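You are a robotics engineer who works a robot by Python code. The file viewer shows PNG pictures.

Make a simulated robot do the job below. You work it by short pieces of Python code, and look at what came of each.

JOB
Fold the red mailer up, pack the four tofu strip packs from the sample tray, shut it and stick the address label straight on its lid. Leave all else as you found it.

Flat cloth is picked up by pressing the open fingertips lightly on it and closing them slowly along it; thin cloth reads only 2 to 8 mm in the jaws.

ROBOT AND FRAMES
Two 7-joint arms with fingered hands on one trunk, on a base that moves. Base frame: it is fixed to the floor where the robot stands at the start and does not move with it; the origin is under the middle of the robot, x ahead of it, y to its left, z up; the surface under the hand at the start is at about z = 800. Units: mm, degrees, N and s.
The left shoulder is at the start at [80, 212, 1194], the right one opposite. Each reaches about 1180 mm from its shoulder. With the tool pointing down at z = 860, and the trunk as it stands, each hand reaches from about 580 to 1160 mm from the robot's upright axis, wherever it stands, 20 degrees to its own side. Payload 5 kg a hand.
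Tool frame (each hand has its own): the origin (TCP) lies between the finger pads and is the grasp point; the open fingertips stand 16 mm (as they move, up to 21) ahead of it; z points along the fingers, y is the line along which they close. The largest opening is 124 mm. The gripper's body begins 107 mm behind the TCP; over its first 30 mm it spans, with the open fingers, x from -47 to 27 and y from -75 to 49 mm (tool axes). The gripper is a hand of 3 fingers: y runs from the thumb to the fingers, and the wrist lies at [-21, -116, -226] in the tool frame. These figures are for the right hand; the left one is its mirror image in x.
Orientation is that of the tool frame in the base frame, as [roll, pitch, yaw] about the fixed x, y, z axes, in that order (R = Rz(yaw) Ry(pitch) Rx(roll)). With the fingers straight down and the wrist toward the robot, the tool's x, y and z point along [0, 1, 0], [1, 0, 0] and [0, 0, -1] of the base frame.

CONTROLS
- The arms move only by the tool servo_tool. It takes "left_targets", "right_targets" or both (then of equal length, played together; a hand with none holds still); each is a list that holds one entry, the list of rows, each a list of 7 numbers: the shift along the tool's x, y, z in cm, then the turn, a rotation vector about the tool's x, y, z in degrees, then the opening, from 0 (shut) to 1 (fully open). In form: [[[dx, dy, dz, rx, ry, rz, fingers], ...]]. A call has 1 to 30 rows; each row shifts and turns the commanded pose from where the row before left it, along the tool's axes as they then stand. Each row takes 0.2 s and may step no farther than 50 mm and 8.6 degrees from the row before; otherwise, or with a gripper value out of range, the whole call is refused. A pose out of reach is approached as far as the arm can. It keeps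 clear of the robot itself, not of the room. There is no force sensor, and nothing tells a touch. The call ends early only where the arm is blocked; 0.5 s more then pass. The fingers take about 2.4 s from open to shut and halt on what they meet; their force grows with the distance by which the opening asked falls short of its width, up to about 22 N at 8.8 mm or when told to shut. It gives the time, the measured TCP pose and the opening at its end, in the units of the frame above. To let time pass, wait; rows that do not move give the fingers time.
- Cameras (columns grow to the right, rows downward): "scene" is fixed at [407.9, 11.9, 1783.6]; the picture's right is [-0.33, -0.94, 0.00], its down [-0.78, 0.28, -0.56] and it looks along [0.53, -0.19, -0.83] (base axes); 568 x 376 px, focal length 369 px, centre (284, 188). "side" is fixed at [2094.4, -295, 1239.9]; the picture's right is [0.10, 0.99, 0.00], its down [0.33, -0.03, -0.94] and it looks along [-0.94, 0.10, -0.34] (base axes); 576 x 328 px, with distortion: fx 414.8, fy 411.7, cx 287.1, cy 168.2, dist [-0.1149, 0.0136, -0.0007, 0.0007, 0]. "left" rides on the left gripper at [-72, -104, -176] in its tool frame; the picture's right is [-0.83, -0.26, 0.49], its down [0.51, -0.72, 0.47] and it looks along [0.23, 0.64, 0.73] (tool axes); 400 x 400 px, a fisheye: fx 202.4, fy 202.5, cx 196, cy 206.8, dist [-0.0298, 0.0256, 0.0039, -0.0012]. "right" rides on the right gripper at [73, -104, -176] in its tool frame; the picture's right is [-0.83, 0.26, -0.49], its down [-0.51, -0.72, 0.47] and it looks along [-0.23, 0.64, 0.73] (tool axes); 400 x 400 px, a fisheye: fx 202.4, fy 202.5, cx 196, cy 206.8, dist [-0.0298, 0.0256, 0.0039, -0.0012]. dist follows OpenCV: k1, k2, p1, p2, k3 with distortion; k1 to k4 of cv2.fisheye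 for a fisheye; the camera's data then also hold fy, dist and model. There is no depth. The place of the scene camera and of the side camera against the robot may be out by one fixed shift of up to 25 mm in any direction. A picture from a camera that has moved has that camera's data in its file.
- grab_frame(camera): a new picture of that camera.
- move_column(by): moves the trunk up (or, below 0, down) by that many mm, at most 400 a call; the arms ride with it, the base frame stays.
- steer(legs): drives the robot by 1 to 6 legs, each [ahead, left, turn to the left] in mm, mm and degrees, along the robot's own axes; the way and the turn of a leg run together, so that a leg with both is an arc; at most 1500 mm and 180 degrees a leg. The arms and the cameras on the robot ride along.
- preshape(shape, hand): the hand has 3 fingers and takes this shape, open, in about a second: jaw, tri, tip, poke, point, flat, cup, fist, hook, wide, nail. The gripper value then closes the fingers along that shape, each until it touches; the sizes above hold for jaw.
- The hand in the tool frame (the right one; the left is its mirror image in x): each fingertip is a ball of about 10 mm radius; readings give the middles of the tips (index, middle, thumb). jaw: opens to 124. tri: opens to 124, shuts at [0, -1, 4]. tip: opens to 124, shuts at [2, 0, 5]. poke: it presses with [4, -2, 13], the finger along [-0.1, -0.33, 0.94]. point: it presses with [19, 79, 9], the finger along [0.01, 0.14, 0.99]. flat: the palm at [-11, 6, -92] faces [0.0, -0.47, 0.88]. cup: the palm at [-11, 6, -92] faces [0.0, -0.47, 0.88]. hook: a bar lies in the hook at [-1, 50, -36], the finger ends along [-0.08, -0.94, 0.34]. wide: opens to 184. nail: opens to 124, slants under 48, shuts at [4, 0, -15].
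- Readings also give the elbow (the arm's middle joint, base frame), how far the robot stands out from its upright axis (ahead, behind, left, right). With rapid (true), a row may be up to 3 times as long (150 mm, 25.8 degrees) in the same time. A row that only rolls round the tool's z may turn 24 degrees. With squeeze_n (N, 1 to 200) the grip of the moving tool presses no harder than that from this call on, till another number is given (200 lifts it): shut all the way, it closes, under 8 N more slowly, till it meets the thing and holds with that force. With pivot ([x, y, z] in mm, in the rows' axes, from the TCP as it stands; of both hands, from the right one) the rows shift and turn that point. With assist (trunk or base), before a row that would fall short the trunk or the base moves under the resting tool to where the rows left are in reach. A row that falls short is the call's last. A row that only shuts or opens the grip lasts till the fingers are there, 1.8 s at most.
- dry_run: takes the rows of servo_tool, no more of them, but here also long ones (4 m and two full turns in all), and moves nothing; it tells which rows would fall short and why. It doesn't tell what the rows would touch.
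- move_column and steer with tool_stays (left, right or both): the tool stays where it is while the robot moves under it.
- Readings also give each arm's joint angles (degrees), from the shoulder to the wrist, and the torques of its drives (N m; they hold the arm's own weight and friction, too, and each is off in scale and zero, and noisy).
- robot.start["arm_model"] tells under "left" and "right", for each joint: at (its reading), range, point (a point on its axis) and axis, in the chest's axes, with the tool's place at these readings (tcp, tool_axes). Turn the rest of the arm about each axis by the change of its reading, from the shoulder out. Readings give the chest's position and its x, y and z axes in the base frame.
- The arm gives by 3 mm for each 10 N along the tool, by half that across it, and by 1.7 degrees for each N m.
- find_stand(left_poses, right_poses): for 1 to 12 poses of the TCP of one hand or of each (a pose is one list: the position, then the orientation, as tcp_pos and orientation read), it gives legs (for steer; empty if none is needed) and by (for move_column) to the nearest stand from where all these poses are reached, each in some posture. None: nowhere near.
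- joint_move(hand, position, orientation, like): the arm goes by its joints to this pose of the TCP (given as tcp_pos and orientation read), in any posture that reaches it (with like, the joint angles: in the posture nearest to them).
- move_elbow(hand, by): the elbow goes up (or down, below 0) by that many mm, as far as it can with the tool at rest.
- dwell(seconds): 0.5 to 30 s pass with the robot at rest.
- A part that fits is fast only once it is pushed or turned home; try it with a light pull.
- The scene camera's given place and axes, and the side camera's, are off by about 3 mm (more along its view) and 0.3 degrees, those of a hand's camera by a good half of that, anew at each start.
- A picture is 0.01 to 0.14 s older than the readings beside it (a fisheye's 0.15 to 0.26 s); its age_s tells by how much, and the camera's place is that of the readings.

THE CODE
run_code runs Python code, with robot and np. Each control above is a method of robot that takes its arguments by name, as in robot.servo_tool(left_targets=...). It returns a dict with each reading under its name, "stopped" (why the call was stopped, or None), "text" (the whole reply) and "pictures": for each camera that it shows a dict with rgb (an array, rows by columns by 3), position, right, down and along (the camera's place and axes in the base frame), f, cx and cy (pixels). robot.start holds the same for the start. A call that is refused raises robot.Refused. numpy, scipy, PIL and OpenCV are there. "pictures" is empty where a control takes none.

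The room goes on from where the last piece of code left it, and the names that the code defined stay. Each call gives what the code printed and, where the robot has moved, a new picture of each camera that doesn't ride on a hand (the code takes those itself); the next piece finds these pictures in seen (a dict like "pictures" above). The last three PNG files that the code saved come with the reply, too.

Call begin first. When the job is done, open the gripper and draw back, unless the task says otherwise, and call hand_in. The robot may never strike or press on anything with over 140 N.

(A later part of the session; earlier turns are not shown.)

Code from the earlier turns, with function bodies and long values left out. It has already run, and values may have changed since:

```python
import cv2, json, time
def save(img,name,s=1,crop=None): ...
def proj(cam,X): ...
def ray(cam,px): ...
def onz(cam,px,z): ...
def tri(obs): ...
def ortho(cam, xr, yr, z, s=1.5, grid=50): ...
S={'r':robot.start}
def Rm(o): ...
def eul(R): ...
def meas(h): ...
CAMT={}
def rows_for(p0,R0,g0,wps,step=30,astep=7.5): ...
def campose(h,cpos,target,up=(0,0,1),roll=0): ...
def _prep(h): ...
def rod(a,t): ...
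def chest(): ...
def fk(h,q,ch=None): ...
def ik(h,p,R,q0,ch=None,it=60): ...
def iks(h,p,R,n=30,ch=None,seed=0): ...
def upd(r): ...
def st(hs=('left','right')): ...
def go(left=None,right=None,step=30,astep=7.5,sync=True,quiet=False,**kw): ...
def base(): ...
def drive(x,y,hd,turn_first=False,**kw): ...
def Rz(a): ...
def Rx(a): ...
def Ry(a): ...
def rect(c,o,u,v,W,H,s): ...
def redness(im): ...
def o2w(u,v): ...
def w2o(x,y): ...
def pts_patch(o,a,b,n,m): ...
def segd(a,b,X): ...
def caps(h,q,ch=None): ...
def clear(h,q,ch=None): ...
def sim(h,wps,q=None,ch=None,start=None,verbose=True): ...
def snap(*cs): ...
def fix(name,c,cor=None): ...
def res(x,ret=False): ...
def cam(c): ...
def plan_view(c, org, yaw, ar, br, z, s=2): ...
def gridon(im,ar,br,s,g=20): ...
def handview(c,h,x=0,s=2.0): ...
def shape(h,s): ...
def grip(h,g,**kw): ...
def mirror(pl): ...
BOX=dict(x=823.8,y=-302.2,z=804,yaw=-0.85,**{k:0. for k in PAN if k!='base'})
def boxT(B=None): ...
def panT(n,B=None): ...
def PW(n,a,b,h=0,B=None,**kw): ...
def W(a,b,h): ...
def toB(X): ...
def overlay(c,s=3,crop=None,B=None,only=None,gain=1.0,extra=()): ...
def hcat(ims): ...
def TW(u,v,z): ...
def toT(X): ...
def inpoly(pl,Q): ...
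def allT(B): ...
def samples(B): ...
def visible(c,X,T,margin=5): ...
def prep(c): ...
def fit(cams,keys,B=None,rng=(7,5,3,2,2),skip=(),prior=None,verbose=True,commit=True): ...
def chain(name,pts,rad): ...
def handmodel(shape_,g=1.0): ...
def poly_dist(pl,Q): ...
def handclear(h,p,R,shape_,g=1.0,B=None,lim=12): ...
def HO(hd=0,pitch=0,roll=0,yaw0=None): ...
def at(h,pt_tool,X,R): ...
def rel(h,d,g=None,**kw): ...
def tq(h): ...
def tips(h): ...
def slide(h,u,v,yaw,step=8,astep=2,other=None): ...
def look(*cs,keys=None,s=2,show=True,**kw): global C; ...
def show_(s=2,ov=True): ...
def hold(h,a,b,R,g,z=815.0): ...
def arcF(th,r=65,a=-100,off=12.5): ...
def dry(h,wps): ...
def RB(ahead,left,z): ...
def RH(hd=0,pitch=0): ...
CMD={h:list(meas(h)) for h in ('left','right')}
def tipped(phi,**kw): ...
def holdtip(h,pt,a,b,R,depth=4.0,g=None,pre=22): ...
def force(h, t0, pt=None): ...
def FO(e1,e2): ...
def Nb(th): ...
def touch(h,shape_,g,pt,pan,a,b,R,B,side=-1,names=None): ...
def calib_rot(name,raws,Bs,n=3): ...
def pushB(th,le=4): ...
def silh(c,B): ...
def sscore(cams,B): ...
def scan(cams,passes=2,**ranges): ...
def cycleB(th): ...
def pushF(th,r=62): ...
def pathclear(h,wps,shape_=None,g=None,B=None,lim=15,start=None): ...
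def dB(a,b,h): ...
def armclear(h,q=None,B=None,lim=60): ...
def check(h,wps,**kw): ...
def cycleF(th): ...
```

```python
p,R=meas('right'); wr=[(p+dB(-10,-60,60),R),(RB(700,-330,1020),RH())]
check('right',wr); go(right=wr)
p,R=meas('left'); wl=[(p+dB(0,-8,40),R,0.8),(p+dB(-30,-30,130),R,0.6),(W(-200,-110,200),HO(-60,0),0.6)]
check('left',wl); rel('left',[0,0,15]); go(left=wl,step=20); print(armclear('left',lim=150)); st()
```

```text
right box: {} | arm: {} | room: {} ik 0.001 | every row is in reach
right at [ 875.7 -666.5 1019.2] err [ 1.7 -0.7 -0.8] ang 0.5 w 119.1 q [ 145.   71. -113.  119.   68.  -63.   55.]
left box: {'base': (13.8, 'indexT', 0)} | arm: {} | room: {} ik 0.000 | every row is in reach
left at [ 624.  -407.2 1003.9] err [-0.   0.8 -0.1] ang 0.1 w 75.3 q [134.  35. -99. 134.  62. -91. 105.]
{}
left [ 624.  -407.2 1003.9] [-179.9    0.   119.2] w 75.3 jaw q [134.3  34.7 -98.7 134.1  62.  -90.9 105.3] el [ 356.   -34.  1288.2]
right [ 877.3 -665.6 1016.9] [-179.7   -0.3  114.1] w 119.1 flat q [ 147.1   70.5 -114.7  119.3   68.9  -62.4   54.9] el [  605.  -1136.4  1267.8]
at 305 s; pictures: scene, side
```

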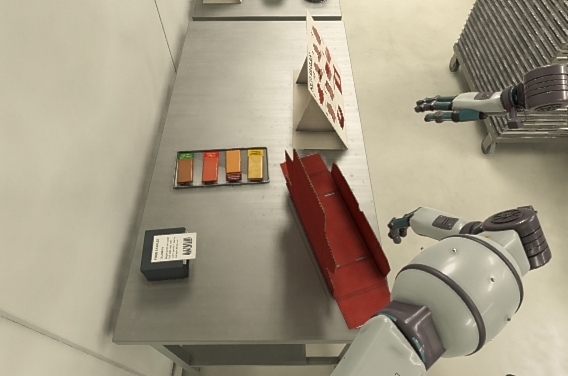

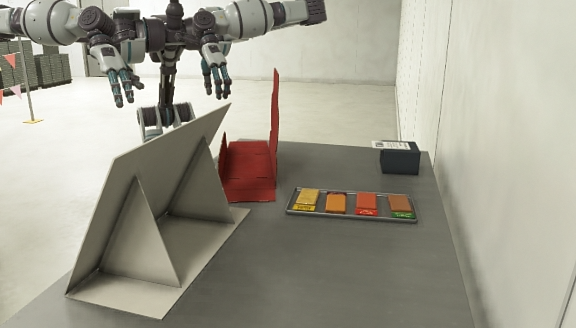

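```python
shape('right','jaw')
b=TW(150,-770,0); drive(b[0],b[1],70.5)
go(left=(RB(640,230,1000),RH(),0.6),right=(RB(640,-230,1000),RH(),0.6))
for h in ('left','right'): upd(robot.move_elbow(hand=h,by=float(1150-S['r'][h+'_elbow'][2])))
st()
look('left','right','scene','side',keys=['x','y','yaw','B','lid','F'])
```

```text
base [  370.9 -1098.2    70.8]
left at [ 366.5 -418.6 1000.2] err [ 2.3 -0.4  0.2] ang 0.1 w 75.3 q [ 134.   65. -102.  131.   60.  -73.   72.]
right at [ 800.8 -572.  1000.5] err [ 2.2 -2.6  0.5] ang 0.2 w 74.7 q [ 146.   65. -114.  131.   62.  -68.   73.]
left [ 367.3 -419.4 1001.2] [180.    0.  160.9] w 75.3 jaw q [106.6  64.5 -69.3 131.2  57.3 -84.2  64.7] el [-119.  -593.2 1148.4]
right [ 800.7 -571.9 1000.7] [179.9   0.  160.6] w 74.8 jaw q [108.2  65.6 -71.1 131.2  57.9 -82.8  64.3] el [ 1065.1 -1018.3  1157.2]
fit x=824.7(0.3) y=-300.9(0.2) yaw=-0.7(0.1) B=86.0(0.4) lid=1.1(0.6) F=91.1(0.3) n 2505 med 0.48 | T [314.4 139.  804. ]
at 320 s; pictures: scene, side, a.png, b.png
```

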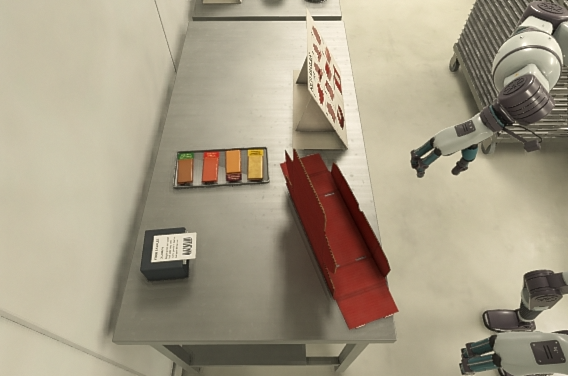

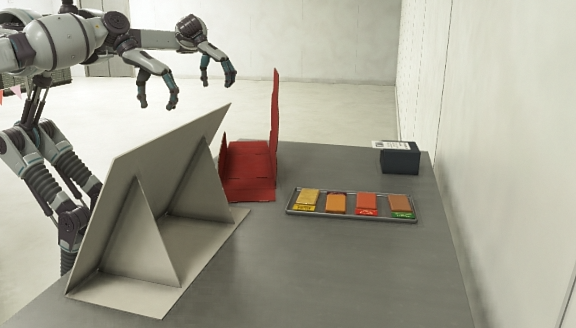

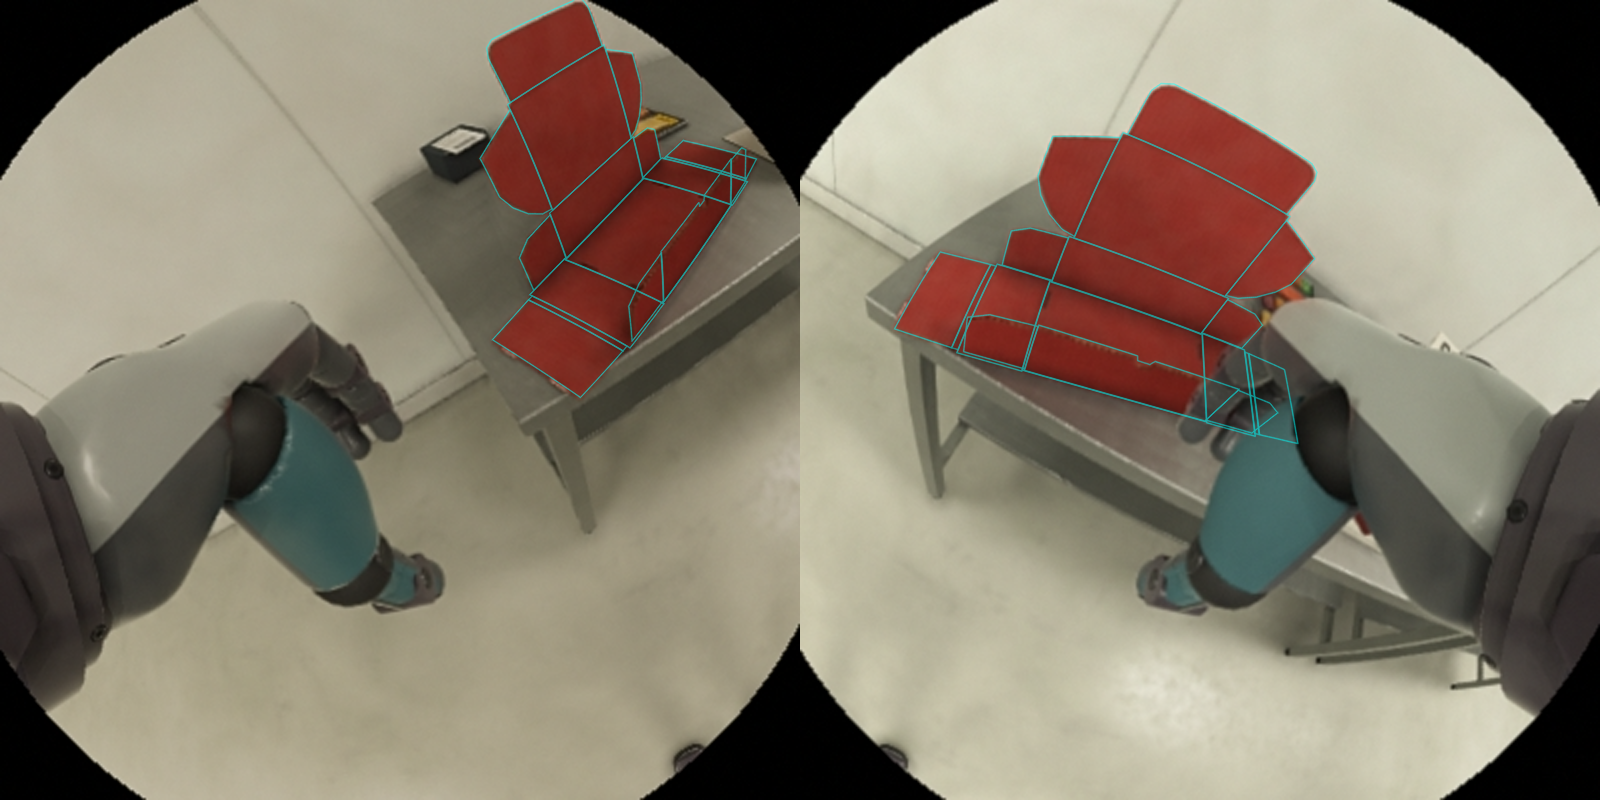

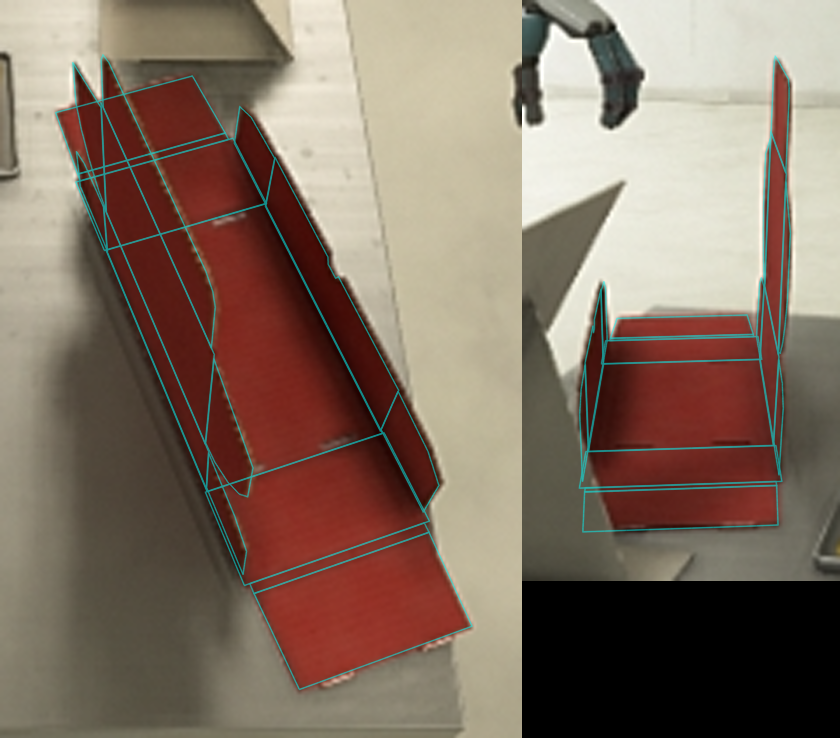

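```python
Rg=HO(0,0)
w=[(W(25,-78,150),Rg,0.35),(W(25,-78,48),Rg,0.35)]
check('right',w); go(right=w[:1]); go(right=w[1:],step=15)
print(grip('right',0,squeeze_n=16)); print(toB(tips('right')))
look('right','scene','left')
```

```text
right box: {} | arm: {} | room: {} ik 0.000 | every row is in reach
right at [ 847.2 -377.5  954.9] err [-1.6  1.7  0.9] ang 0.3 w 44.6 q [106.  50. -72.  98.  64. -66.  30.]
right at [ 848.6 -379.3  852.6] err [-0.2 -0.1  0.6] ang 0.5 w 44.6 q [ 99.  50. -74.  96.  59. -57.  30.]
2.1
[[ 16.7 -70.5  44.4]
 [ 39.8 -70.6  44.1]
 [ 24.9 -91.1  45.2]]
at 327 s; pictures: scene, side, a.png, b.png
```

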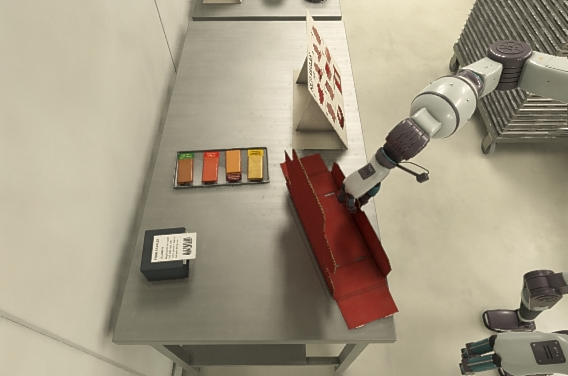

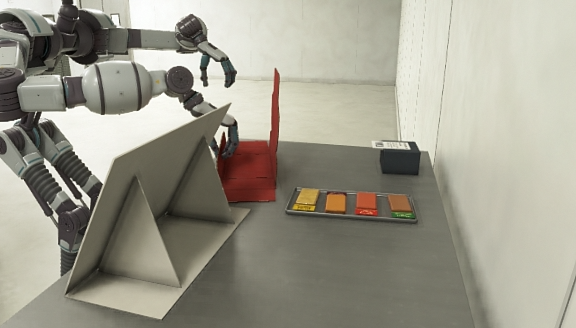

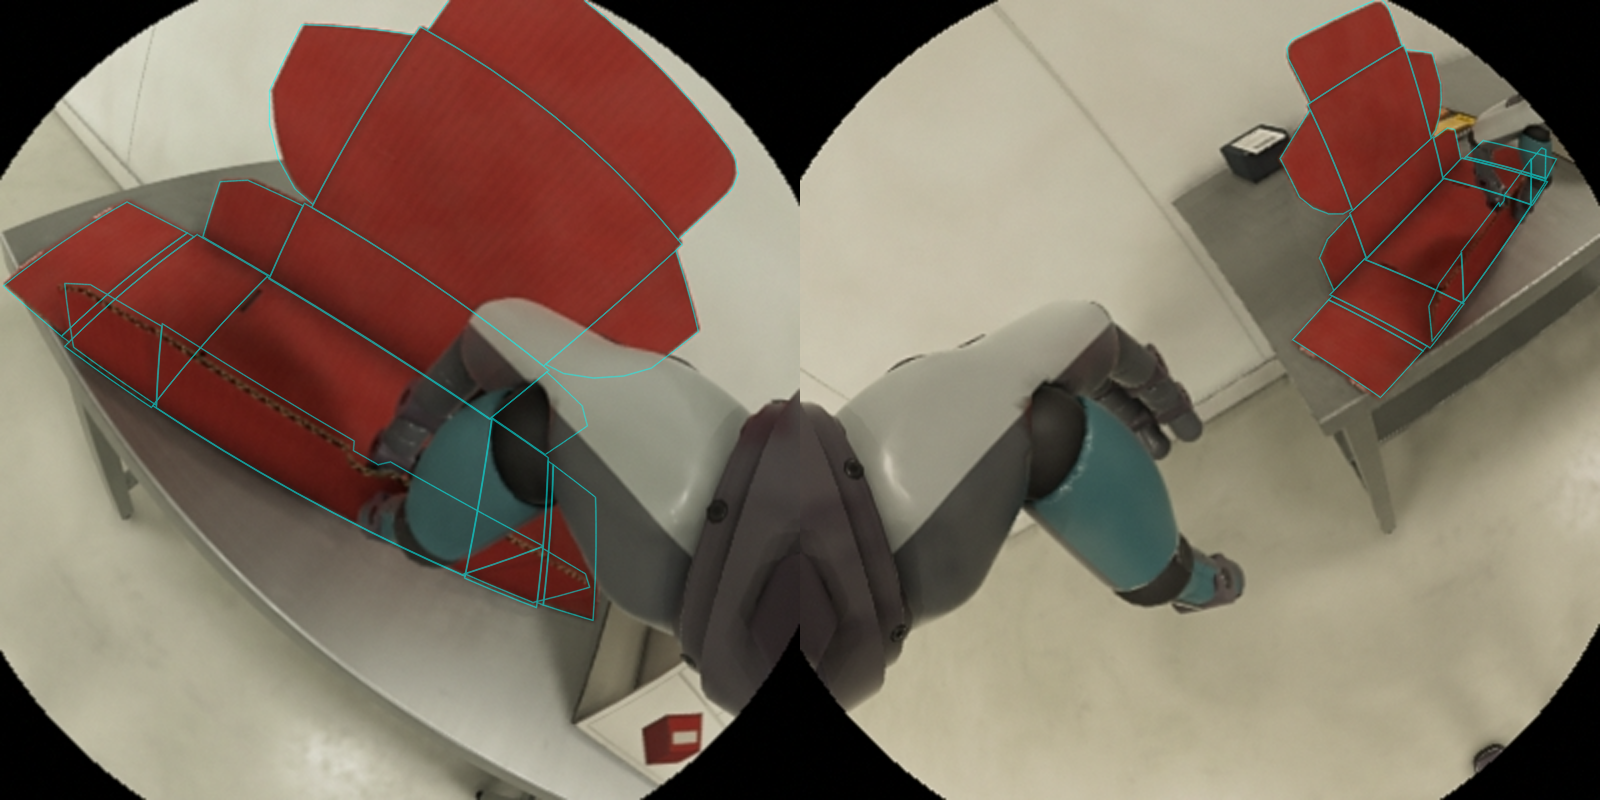

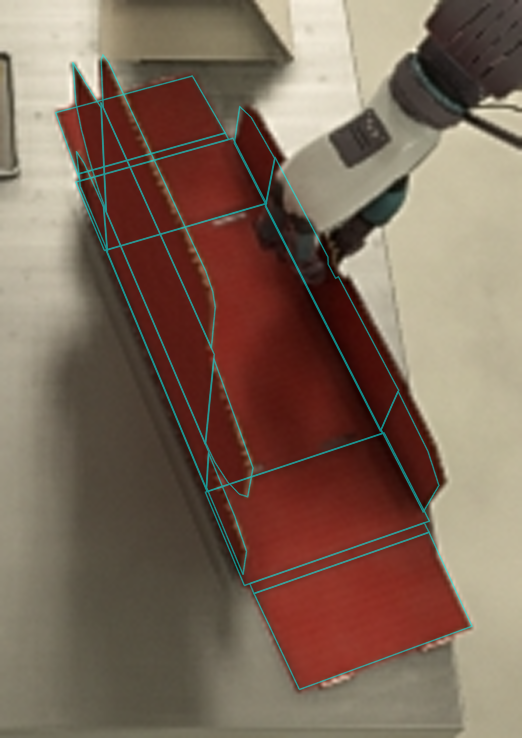

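```python
CMD['right']=list(meas('right')); rel('right',[0,0,1.0])
BOX['F']=87
slide('right',235,95,-10,step=8,astep=1.5)
look('right','scene','left',keys=['x','y','yaw','F'],rng=(12,9,6,4,2,2))
```

```text
right at [ 747.  -397.3  852.8] err [ 0.8 -0.3 -0.7] ang 0.4 w 1.1 q [ 98.  45. -76. 107.  45. -69.  54.]
fit x=741.9(0.2) y=-314.5(0.2) yaw=-14.8(0.1) F=86.0(0.2) n 1774 med 0.50 | T [240.8  98.6 804. ]
at 331 s; pictures: scene, side, a.png, b.png
```

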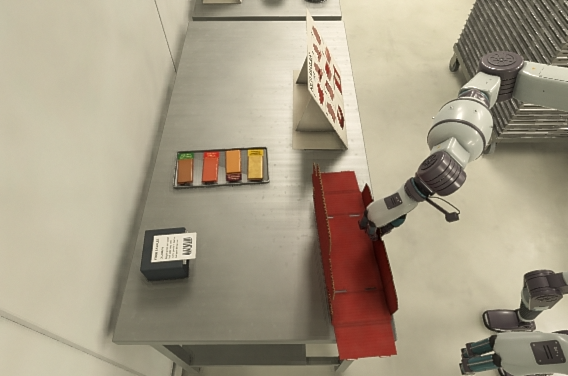

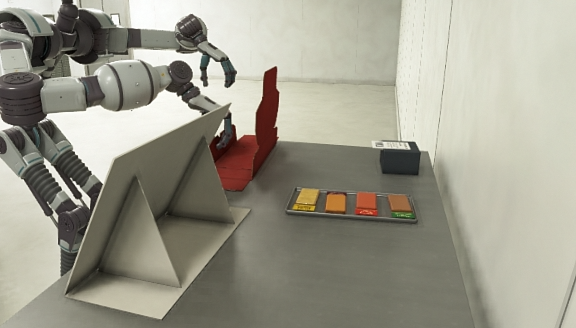

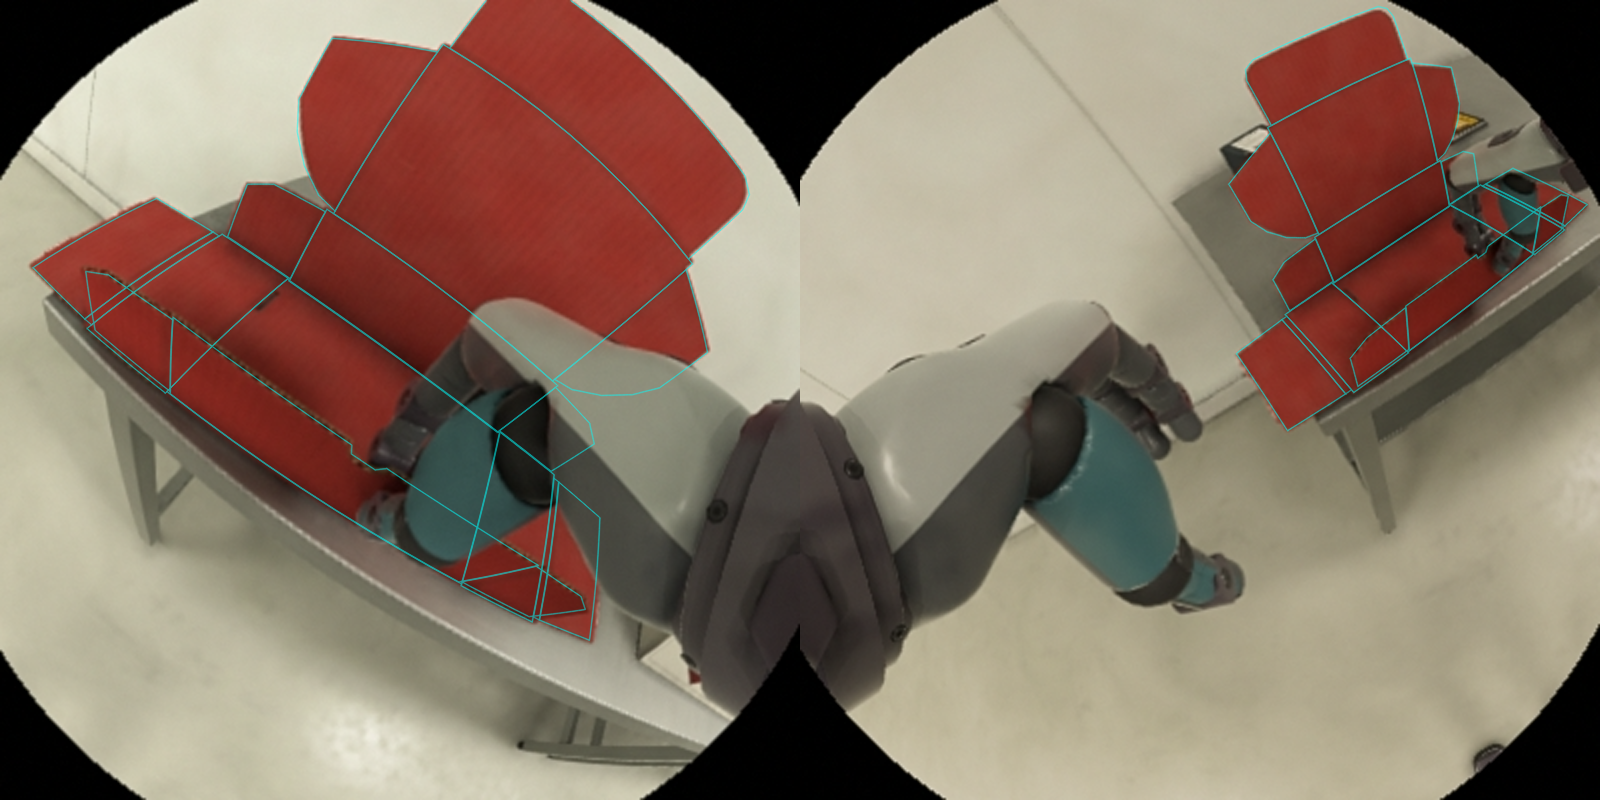

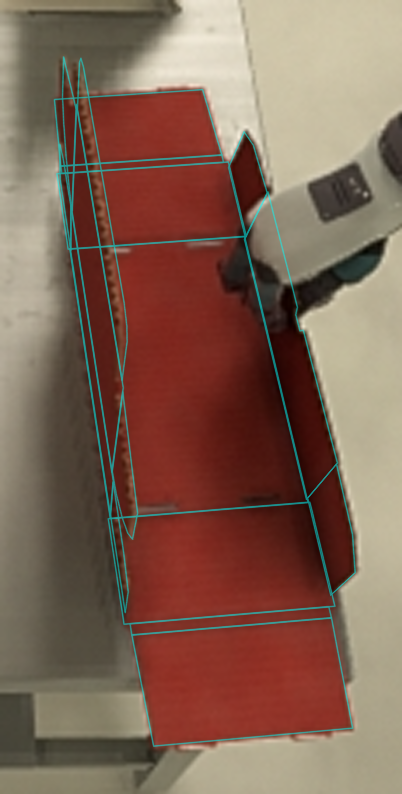

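```python
slide('right',152,44,-19.0,step=8,astep=1.5)
look('right','scene','left',keys=['x','y','yaw','F'],rng=(12,9,6,4,2,2))
```

```text
right at [ 639.1 -419.9  853.7] err [ 0.9 -1.   0.2] ang 0.6 w 1.3 q [ 98.  37. -77. 113.  38. -81.  69.]
fit x=645.0(0.3) y=-335.2(0.2) yaw=-21.5(0.1) F=85.9(0.3) n 1613 med 0.72 | T [156.4  46.7 804. ]
at 335 s; pictures: scene, side, a.png, b.png
```

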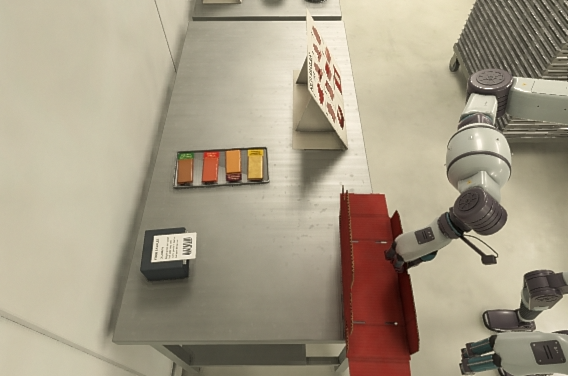

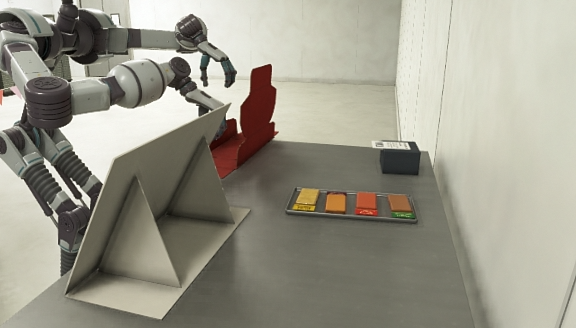

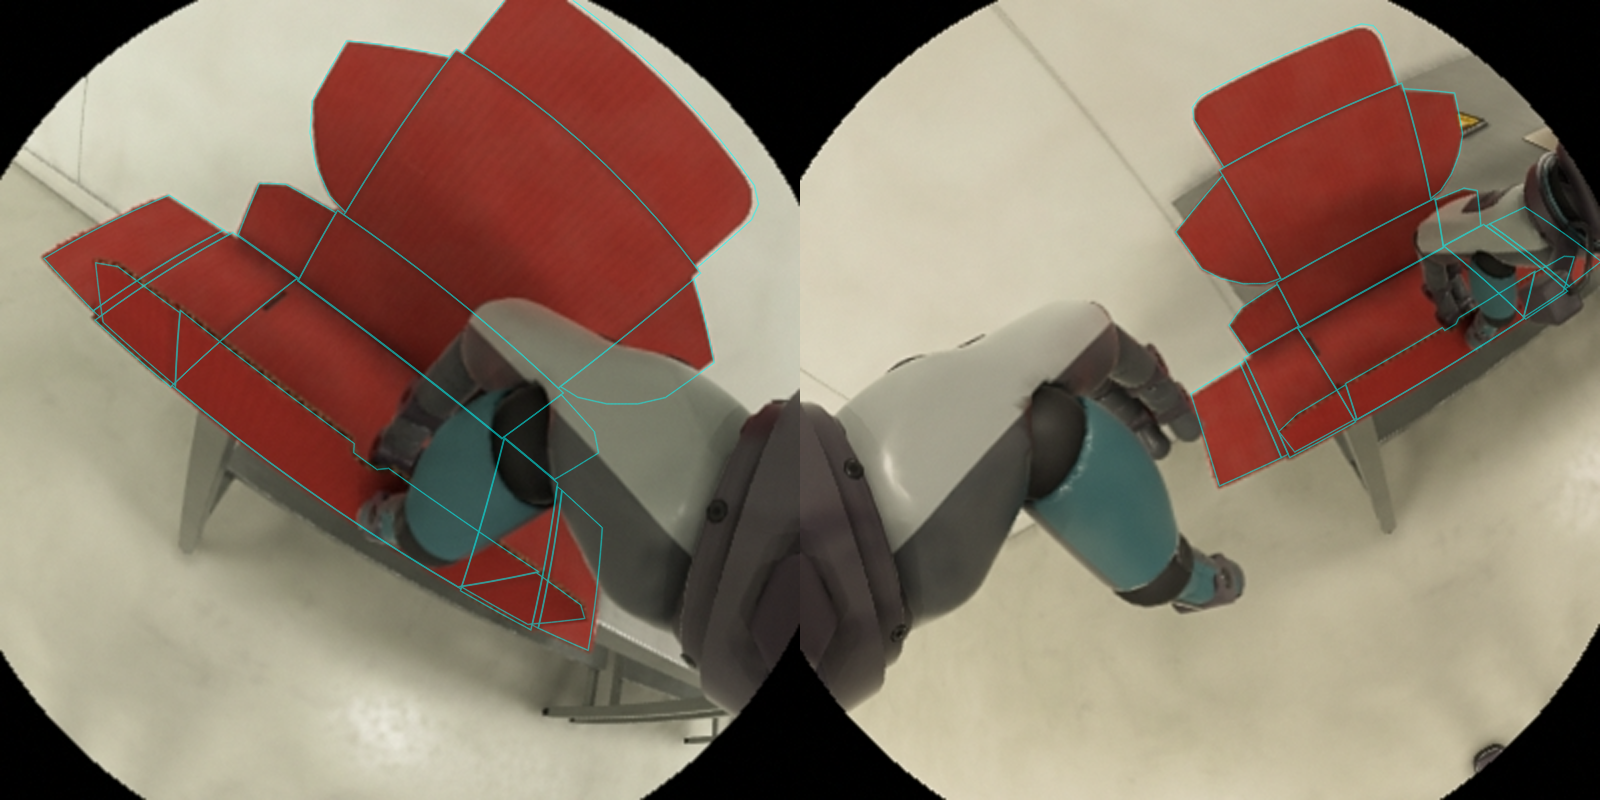

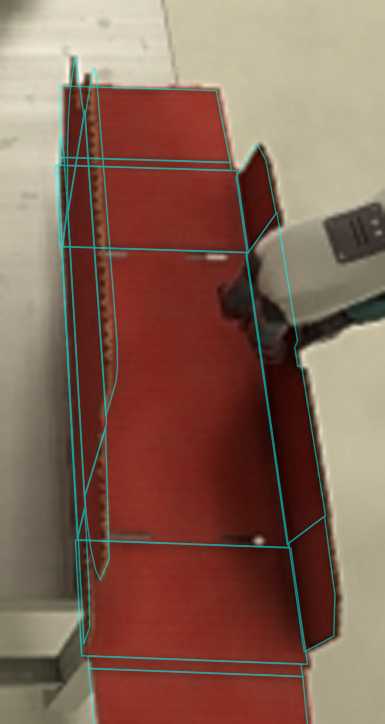

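```python
rel('right',[0,0,-1.0]); grip('right',0.35,squeeze_n=200)
BOX['F']=90
go(right=(meas('right')[0]+[0,0,80],None,0.35),step=15,quiet=True)
look('right','scene','left',keys=['x','y','yaw','F','B','lid'],show=False)
Rh=HO(70,0.5); w=[(W(25,-20,135),Rh,0.7),(W(25,5,110),Rh,0.7),(W(25,5,25),Rh,0.7)]
check('right',w); go(right=w); hold('right',25,5,Rh,0.7,z=813.5)
shape('left','point')
PT=(19,78,-1)
def earpose(h,n,th,r=56,hh=40):
    s=1 if n[-1]=='R' else -1; fr=n[1]=='F'; B=dict(BOX,**{n:th})
    hd=s*(np.interp(th,[0,60,130],[50,75,100]) if fr else np.interp(th,[0,60,130],[112,98,80])); R=HO(hd,33)
    return touch(h,'point',1,PT,n,s*(116.5+r),(-1 if fr else 1)*(77+hh),R,B,names=['indexT']),R
for n in ('eFL','eBL'):
    for th in (-15,0,20,45,70,90,110,128):
        B=dict(BOX,**{n:max(th,0)}); print(n,th,handclear('left',*earpose('left',n,th),'point',B=B,lim=14),{k:v for k,v in handclear('right',*meas('right'),'jaw',0.7,B=B,lim=30).items() if k==n})
```

```text
fit x=643.8(0.2) y=-336.6(0.2) yaw=-21.3(0.1) F=84.2(0.3) B=83.2(0.3) lid=4.4(0.4) n 1654 med 0.50 | T [155.7  45.  804. ]
right box: {'base': (10.5, 'midT', 2), 'TABLE': (13.2, 'midT', 2)} | arm: {} | room: {} ik 0.000 | every row is in reach
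right at [ 666.9 -340.8  826.8] err [-2.   0.2 -2.2] ang 0.4 w 88.1 q [ 97.  34. -72.  85.  86. -58. -24.]
hold [23.3  5.  14.4] tips z [814.5 813.7 813.6] dtq [-5.3  1.9 -5.3 -0.9 -0.5 -0.8 -0. ]
eFL -15 {} {}
eFL 0 {'eFL': (0.0, 'indexT')} {}
eFL 20 {'eFL': (0.0, 'indexT')} {}
eFL 45 {'eFL': (-0.0, 'indexT')} {}
eFL 70 {'eFL': (0.0, 'indexT')} {}
eFL 90 {'eFL': (-0.0, 'indexT')} {}
eFL 110 {'eFL': (0.0, 'indexT')} {}
eFL 128 {'eFL': (-0.0, 'indexT')} {}
eBL -15 {} {}
eBL 0 {'eBL': (-0.0, 'indexT')} {}
eBL 20 {'eBL': (0.0, 'indexT')} {}
eBL 45 {'eBL': (-0.0, 'indexT')} {}
eBL 70 {'eBL': (-0.0, 'indexT')} {}
eBL 90 {'eBL': (-0.0, 'indexT')} {}
eBL 110 {'eBL': (-0.0, 'indexT')} {}
eBL 128 {'eBL': (-0.0, 'indexT')} {'eBL': (24.0, 'index')}
at 346 s; pictures: scene, side
```

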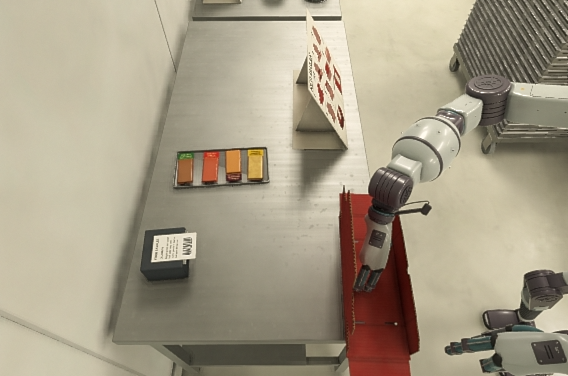

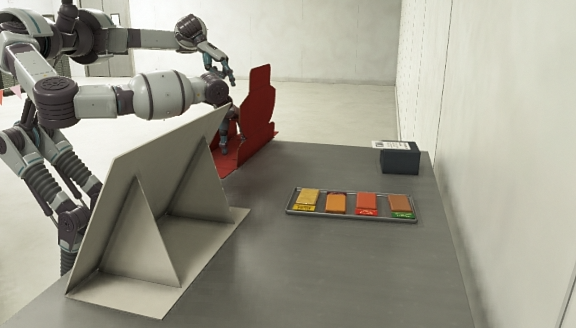

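```python
w=[(at('left',PT,W(-270,-60,90),HO(-70,33)),HO(-70,33))]
check('left',w); go(left=w)
look('right','scene','left','side',keys=['x','y','z','yaw','F','B','lid','sL'])
```

```text
left box: {} | arm: {} | room: {} ik 0.001 | every row is in reach
left at [ 306.  -273.6  850.6] err [-0.1  0.3 -0.1] ang 0.2 w 119.3 q [ 77.  62. -54.  81. 142. -58. -85.]
fit x=642.5(0.3) y=-337.2(0.2) z=803.4(0.2) yaw=-21.3(0.1) F=88.4(0.2) B=82.6(0.3) lid=5.2(0.4) sL=0.7(0.2) n 1898 med 0.47 | T [154.7  44.  803.4]
at 350 s; pictures: scene, side, a.png, b.png
```

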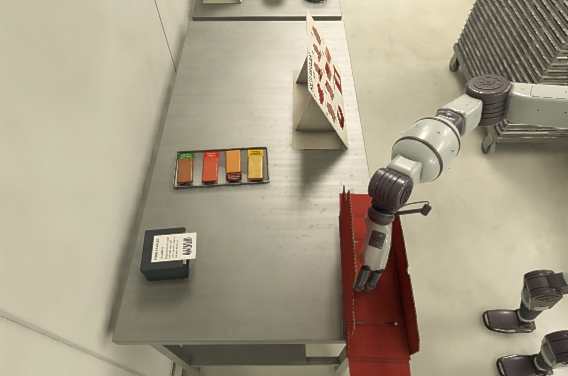

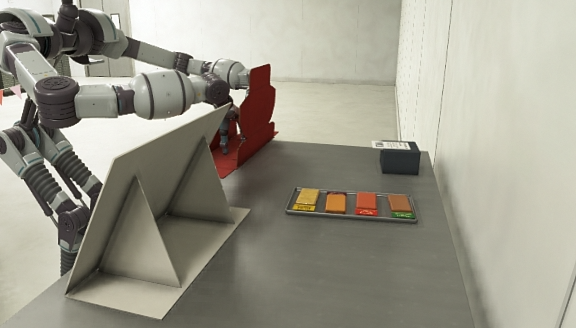

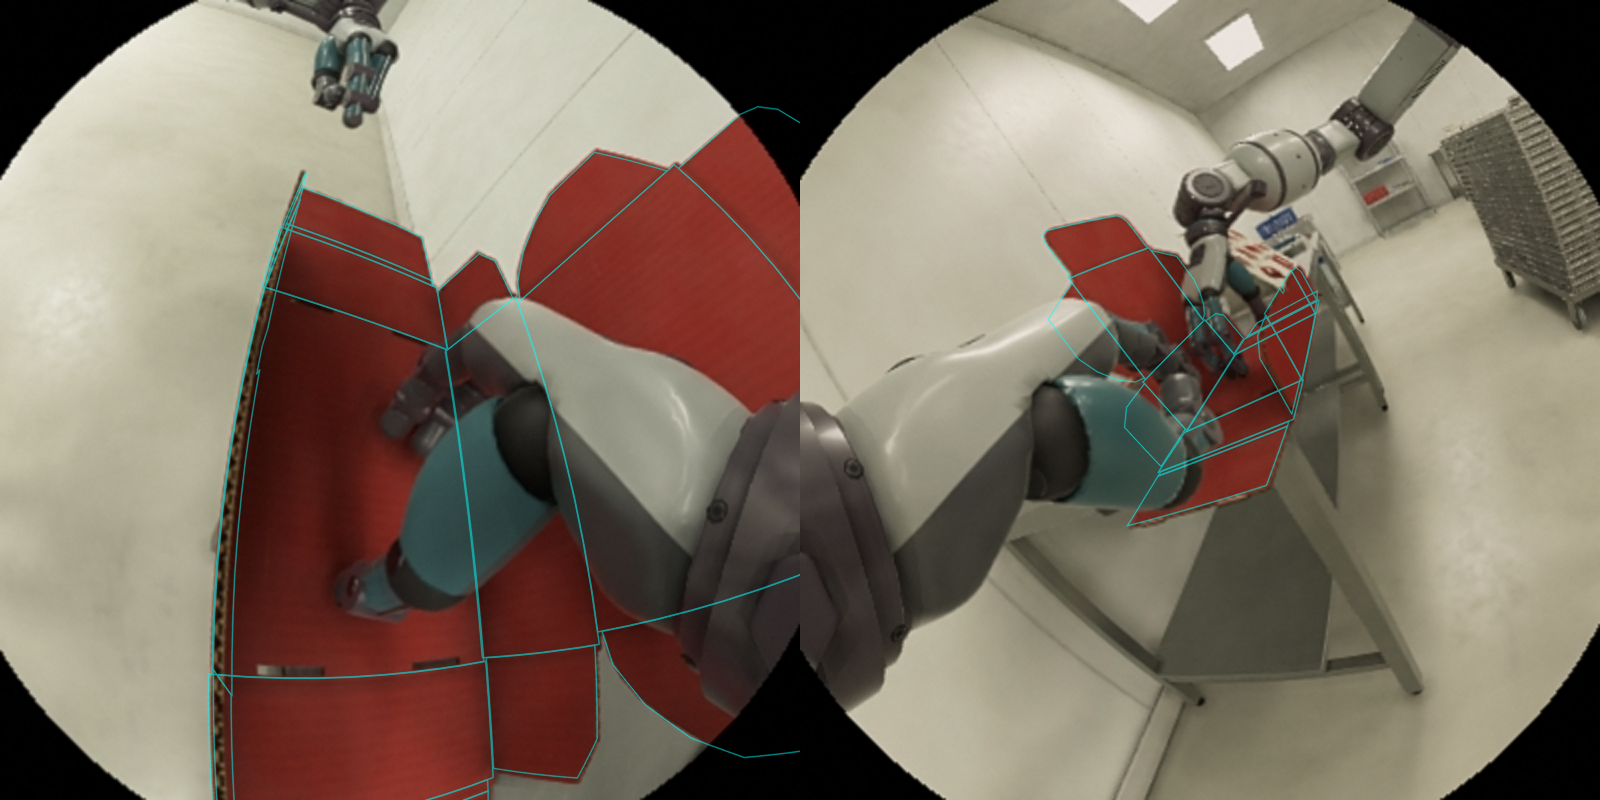

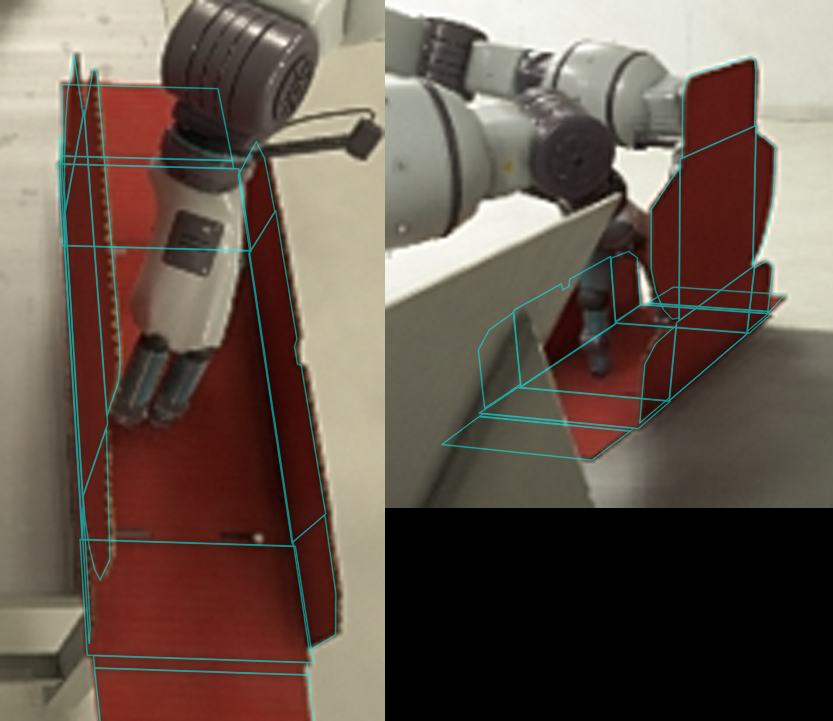

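```python
def cam_at(h,cpos,R): return np.array(cpos,float)-R@CAMT[h][0]
VV=[]
for cb,hd in ((75,-62),(-80,-55)):
    R=HO(hd,30); w=[(cam_at('left',W(-430,cb,120),R),R)]
    check('left',w,lim=30)
    go(left=w,quiet=True); look('left',show=False); VV.append(C['left'])
def planeB(c,a,br=(-130,130),hr=(-30,320),s=2.5,g=10):
    Bb,Hh=np.meshgrid(np.arange(br[1],br[0],-1/s),np.arange(hr[1],hr[0],-1/s)); R,t=boxT()
    X=np.stack([np.full_like(Bb,a),Bb,Hh],-1)@R.T+t; uv=proj(c,X).astype(np.float32)
    return gridon(cv2.remap(c['rgb'],uv[...,0],uv[...,1],cv2.INTER_CUBIC),(-br[1],-br[0]),hr,s,g)
save(hcat([planeB(c,-185) for c in VV]),'b.png'); save(hcat([overlay(c,2) for c in VV]),'a.png')
fit(VV,['x','y','z','yaw','F','B','lid'],commit=False)
```

```text
left box: {} | arm: {} | room: {} ik 0.124 | left hand would fall short: row 2 (row 2: the arm is stretched; short by 50.0 mm and 1.0 degrees; the last pose is in reach with the trunk moved by -150.0 mm; with assist the robot looks for a place from which the rows are in reach)
left hand out of reach, approached as far as the arm can: row 9 (row 9: the arm is stretched; short by 21.0 mm and 1.0 degrees)
left at [416.  -61.4 826. ] err [-22.7 -43.9   3.7] ang 1.4 w 119.3 q [103.  21. -54.   8. 128. -77. -98.]
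left box: {} | arm: {} | room: {} ik 0.266 | every row is in reach
fit x=644.4(0.5) y=-337.5(0.3) z=802.1(0.2) yaw=-21.4(0.1) F=86.4(0.6) B=87.2(0.4) lid=-0.4(0.5) n 1274 med 0.48 | T [156.6  44.3 802.1]
at 355 s; pictures: scene, side, b.png, a.png
```

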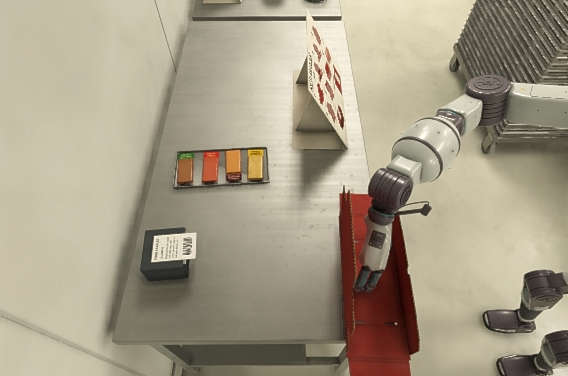

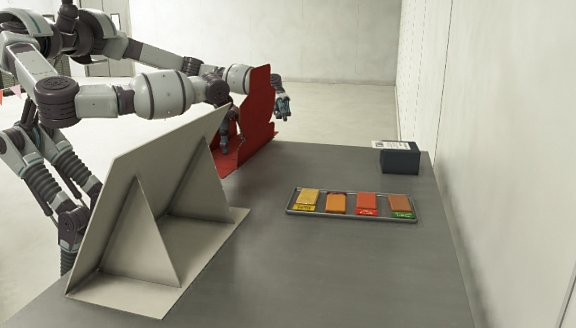

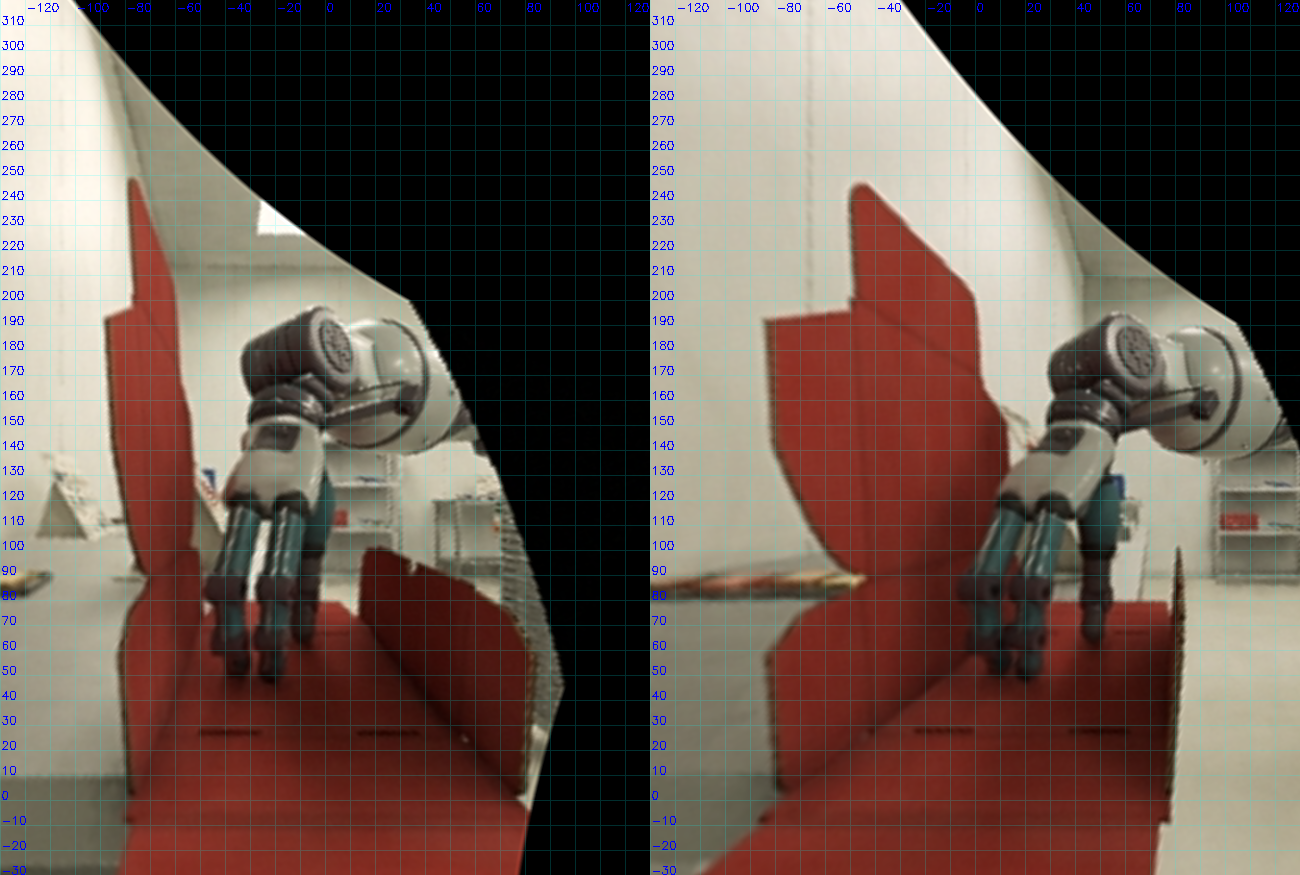

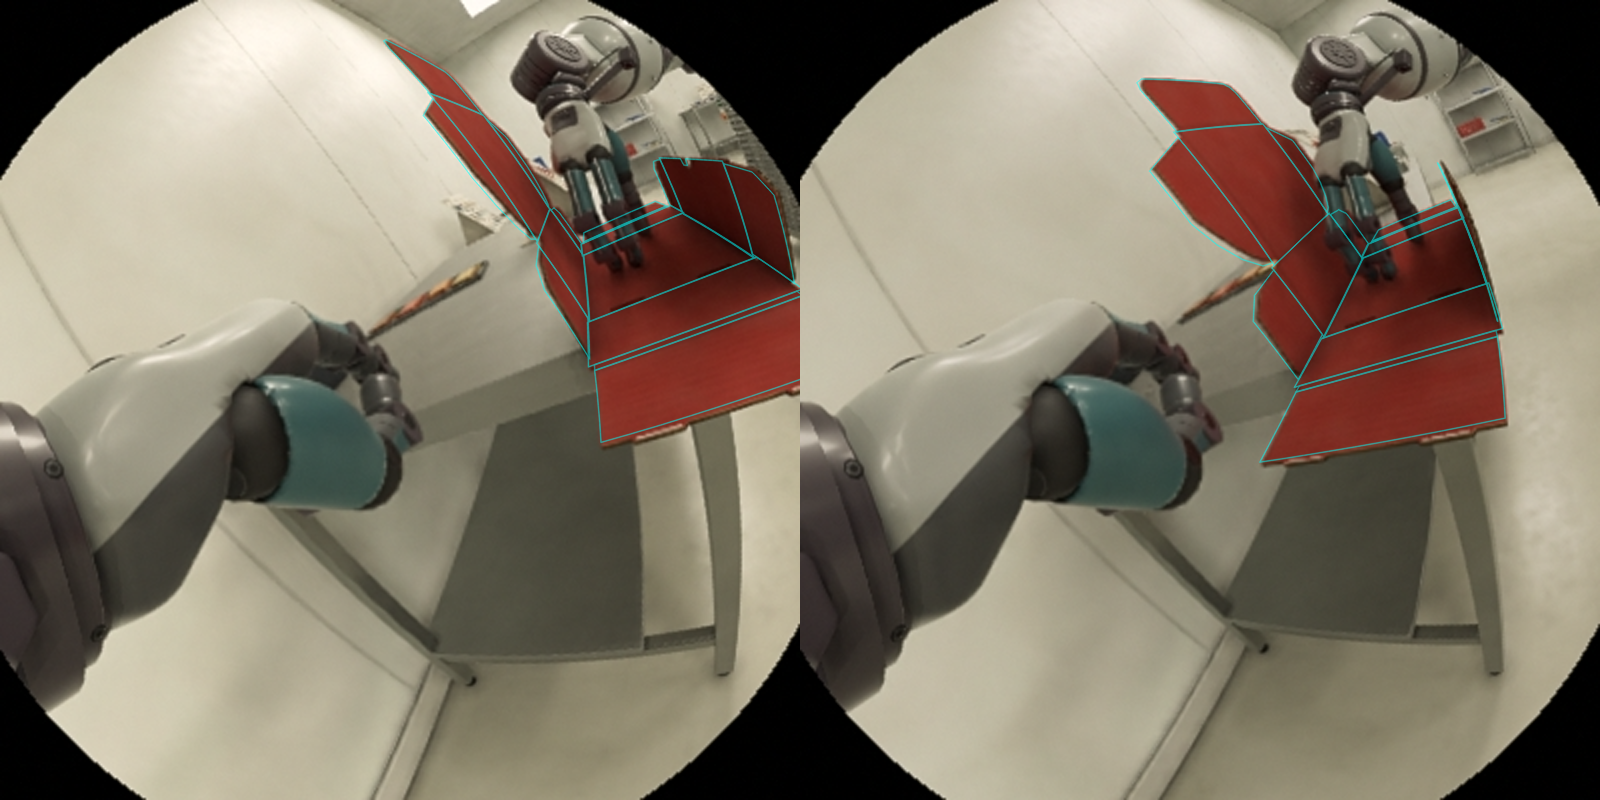

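```python
BOX.update(x=643.3,y=-337.2,z=803.5,yaw=-21.3,F=87,B=86.5,lid=0.5,sL=0)
R=HO(-60,30); go(left=(at('left',PT,W(-300,-90,110),R),R),quiet=True)
rel('right',[0,0,15])
upd(robot.steer(legs=[[120,0,0]],tool_stays='both')); print(base()); st()
hold('right',25,5,Rh,0.7,z=813.5)
for n in ('eFL','eBL'):
    w=[earpose('left',n,t) for t in (-15,0,30,60,90,110,128)]
    print(dry('left',w)); sim('left',w)
```

```text
[ 405.9 -990.    70.7]
left [ 262.5 -301.   872.1] [149.7   0.3  98.8] w 119.3 point q [ 58.9  88.2 -50.7 109.8 159.3 -36.6 -93.3] el [-204.2 -642.7 1168.6]
right [ 667.9 -339.9  829.7] [ 179.4    0.1 -131.5] w 87.7 jaw q [ 95.2  43.5 -74.8 106.4  77.8 -55.3  -9.7] el [1033.3 -759.7 1043.7]
hold [26.2  4.  15. ] tips z [813.2 814.8 813.7] dtq [-5.6  1.6 -6.  -1.8 -0.5 -1.2 -0.3]
every row is in reach
sim left err 0.001 margin 3 {'card': (553, 'fing'), 'wall': (566, 'wrist'), 'disp': (487, 'hand'), 'table': (64, 'hand')} q_end [ 88.  49. -72.  81. 143. -68. -93.]
left hand would fall short: row 2 (row 2: the arm is stretched; short by 10.0 mm and 2.0 degrees; another posture of the arm reaches the last pose; with assist the robot looks for a place from which the rows are in reach)
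sim left err 0.531 margin 2 {'card': (590, 'fing'), 'wall': (379, 'wrist'), 'disp': (375, 'hand'), 'table': (68, 'hand')} q_end [  96.   12.  -12.    4.   88. -106. -107.]
at 363 s; pictures: scene, side
```

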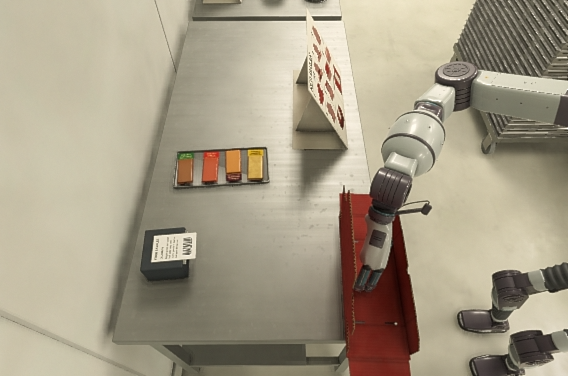

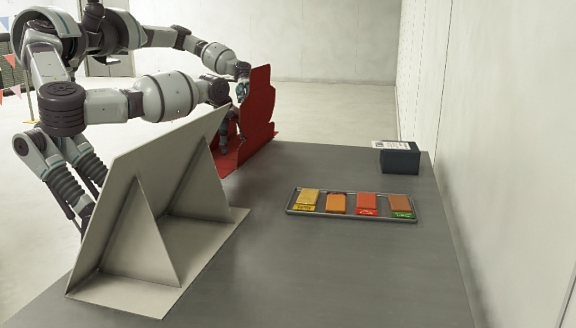

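```python
upd(robot.move_elbow(hand='left',by=60)); st(['left'])
def earpose(h,n,th,r=56,hh=40):
    s=1 if n[-1]=='R' else -1; fr=n[1]=='F'; B=dict(BOX,**{n:th})
    hd=s*(np.interp(th,[0,60,130],[45,65,90]) if fr else np.interp(th,[0,60,130],[94,88,72])); R=HO(hd,28)
    return touch(h,'point',1,PT,n,s*(116.5+r),(-1 if fr else 1)*(77+hh),R,B,names=['indexT']),R
for n in ('eFL','eBL'):
    print(n,[(th,handclear('left',*earpose('left',n,th),'point',B=dict(BOX,**{n:max(th,0)}),lim=10)) for th in (-15,0,45,90,128)])
w=[earpose('left','eFL',-18)]; p,R=w[0]; w=[(p+dB(-50,-20,40),R)]+w
check('left',w); go(left=w,quiet=True)
def ear(h,n,th,back=62,cams=('left','right','scene')):
    t0=BOX[n]; ts=[t for t in np.arange(max(t0-5,0),th,12)]+[th]
    w=[earpose(h,n,t) for t in ts]; d=dry(h,w[::2]+w[-1:]); 
    if 'every' not in d: print(d); return
    go(**{h:w},step=7,astep=5,quiet=True); BOX[n]=th
    look(*cams,keys=[n,n[1]],rng=(9,6,4,2,2),show=False); save(hcat([overlay(C[k],2) for k in C if k in('left','right')]),'c.png')
    go(**{h:[earpose(h,n,t) for t in np.arange(th-12,back,-12)]+[earpose(h,n,back)]},step=10,astep=6,quiet=True); BOX[n]=85
    look(*cams,show=False); scan(list(C.values()),1,**{n:(60,110,2)}); fit(list(C.values()),['x','y','yaw',n,n[1]]); show_()
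ear('left','eFL',122)
```

```text
left [ 259.4 -303.7  875.8] [149.5   0.2  98.8] w 119.3 point q [100.5  88.2 -94.4 109.3 162.7 -36.1 -96.8] el [-201.2 -639.1 1184.2]
eFL [(-15, {}), (0, {'eFL': (0.0, 'indexT')}), (45, {'eFL': (-0.0, 'indexT')}), (90, {'eFL': (0.0, 'indexT')}), (128, {'eFL': (0.0, 'indexT')})]
eBL [(-15, {}), (0, {'eBL': (0.0, 'indexT')}), (45, {'eBL': (-0.0, 'indexT')}), (90, {'eBL': (-0.0, 'indexT')}), (128, {'eBL': (-0.0, 'indexT')})]
left box: {} | arm: {} | room: {} ik 0.001 | every row is in reach
fit eFL=127.8(1.3) F=88.4(0.1) n 1259 med 0.75 | T [155.4  44.3 803.5]
scan {'eFL': 72.0}
fit x=644.1(0.2) y=-337.9(0.2) yaw=-21.6(0.1) eFL=80.5(1.2) F=88.1(0.2) n 1359 med 0.53 | T [156.4  43.9 803.5]
at 382 s; pictures: scene, side, c.png, a.png, b.png
```

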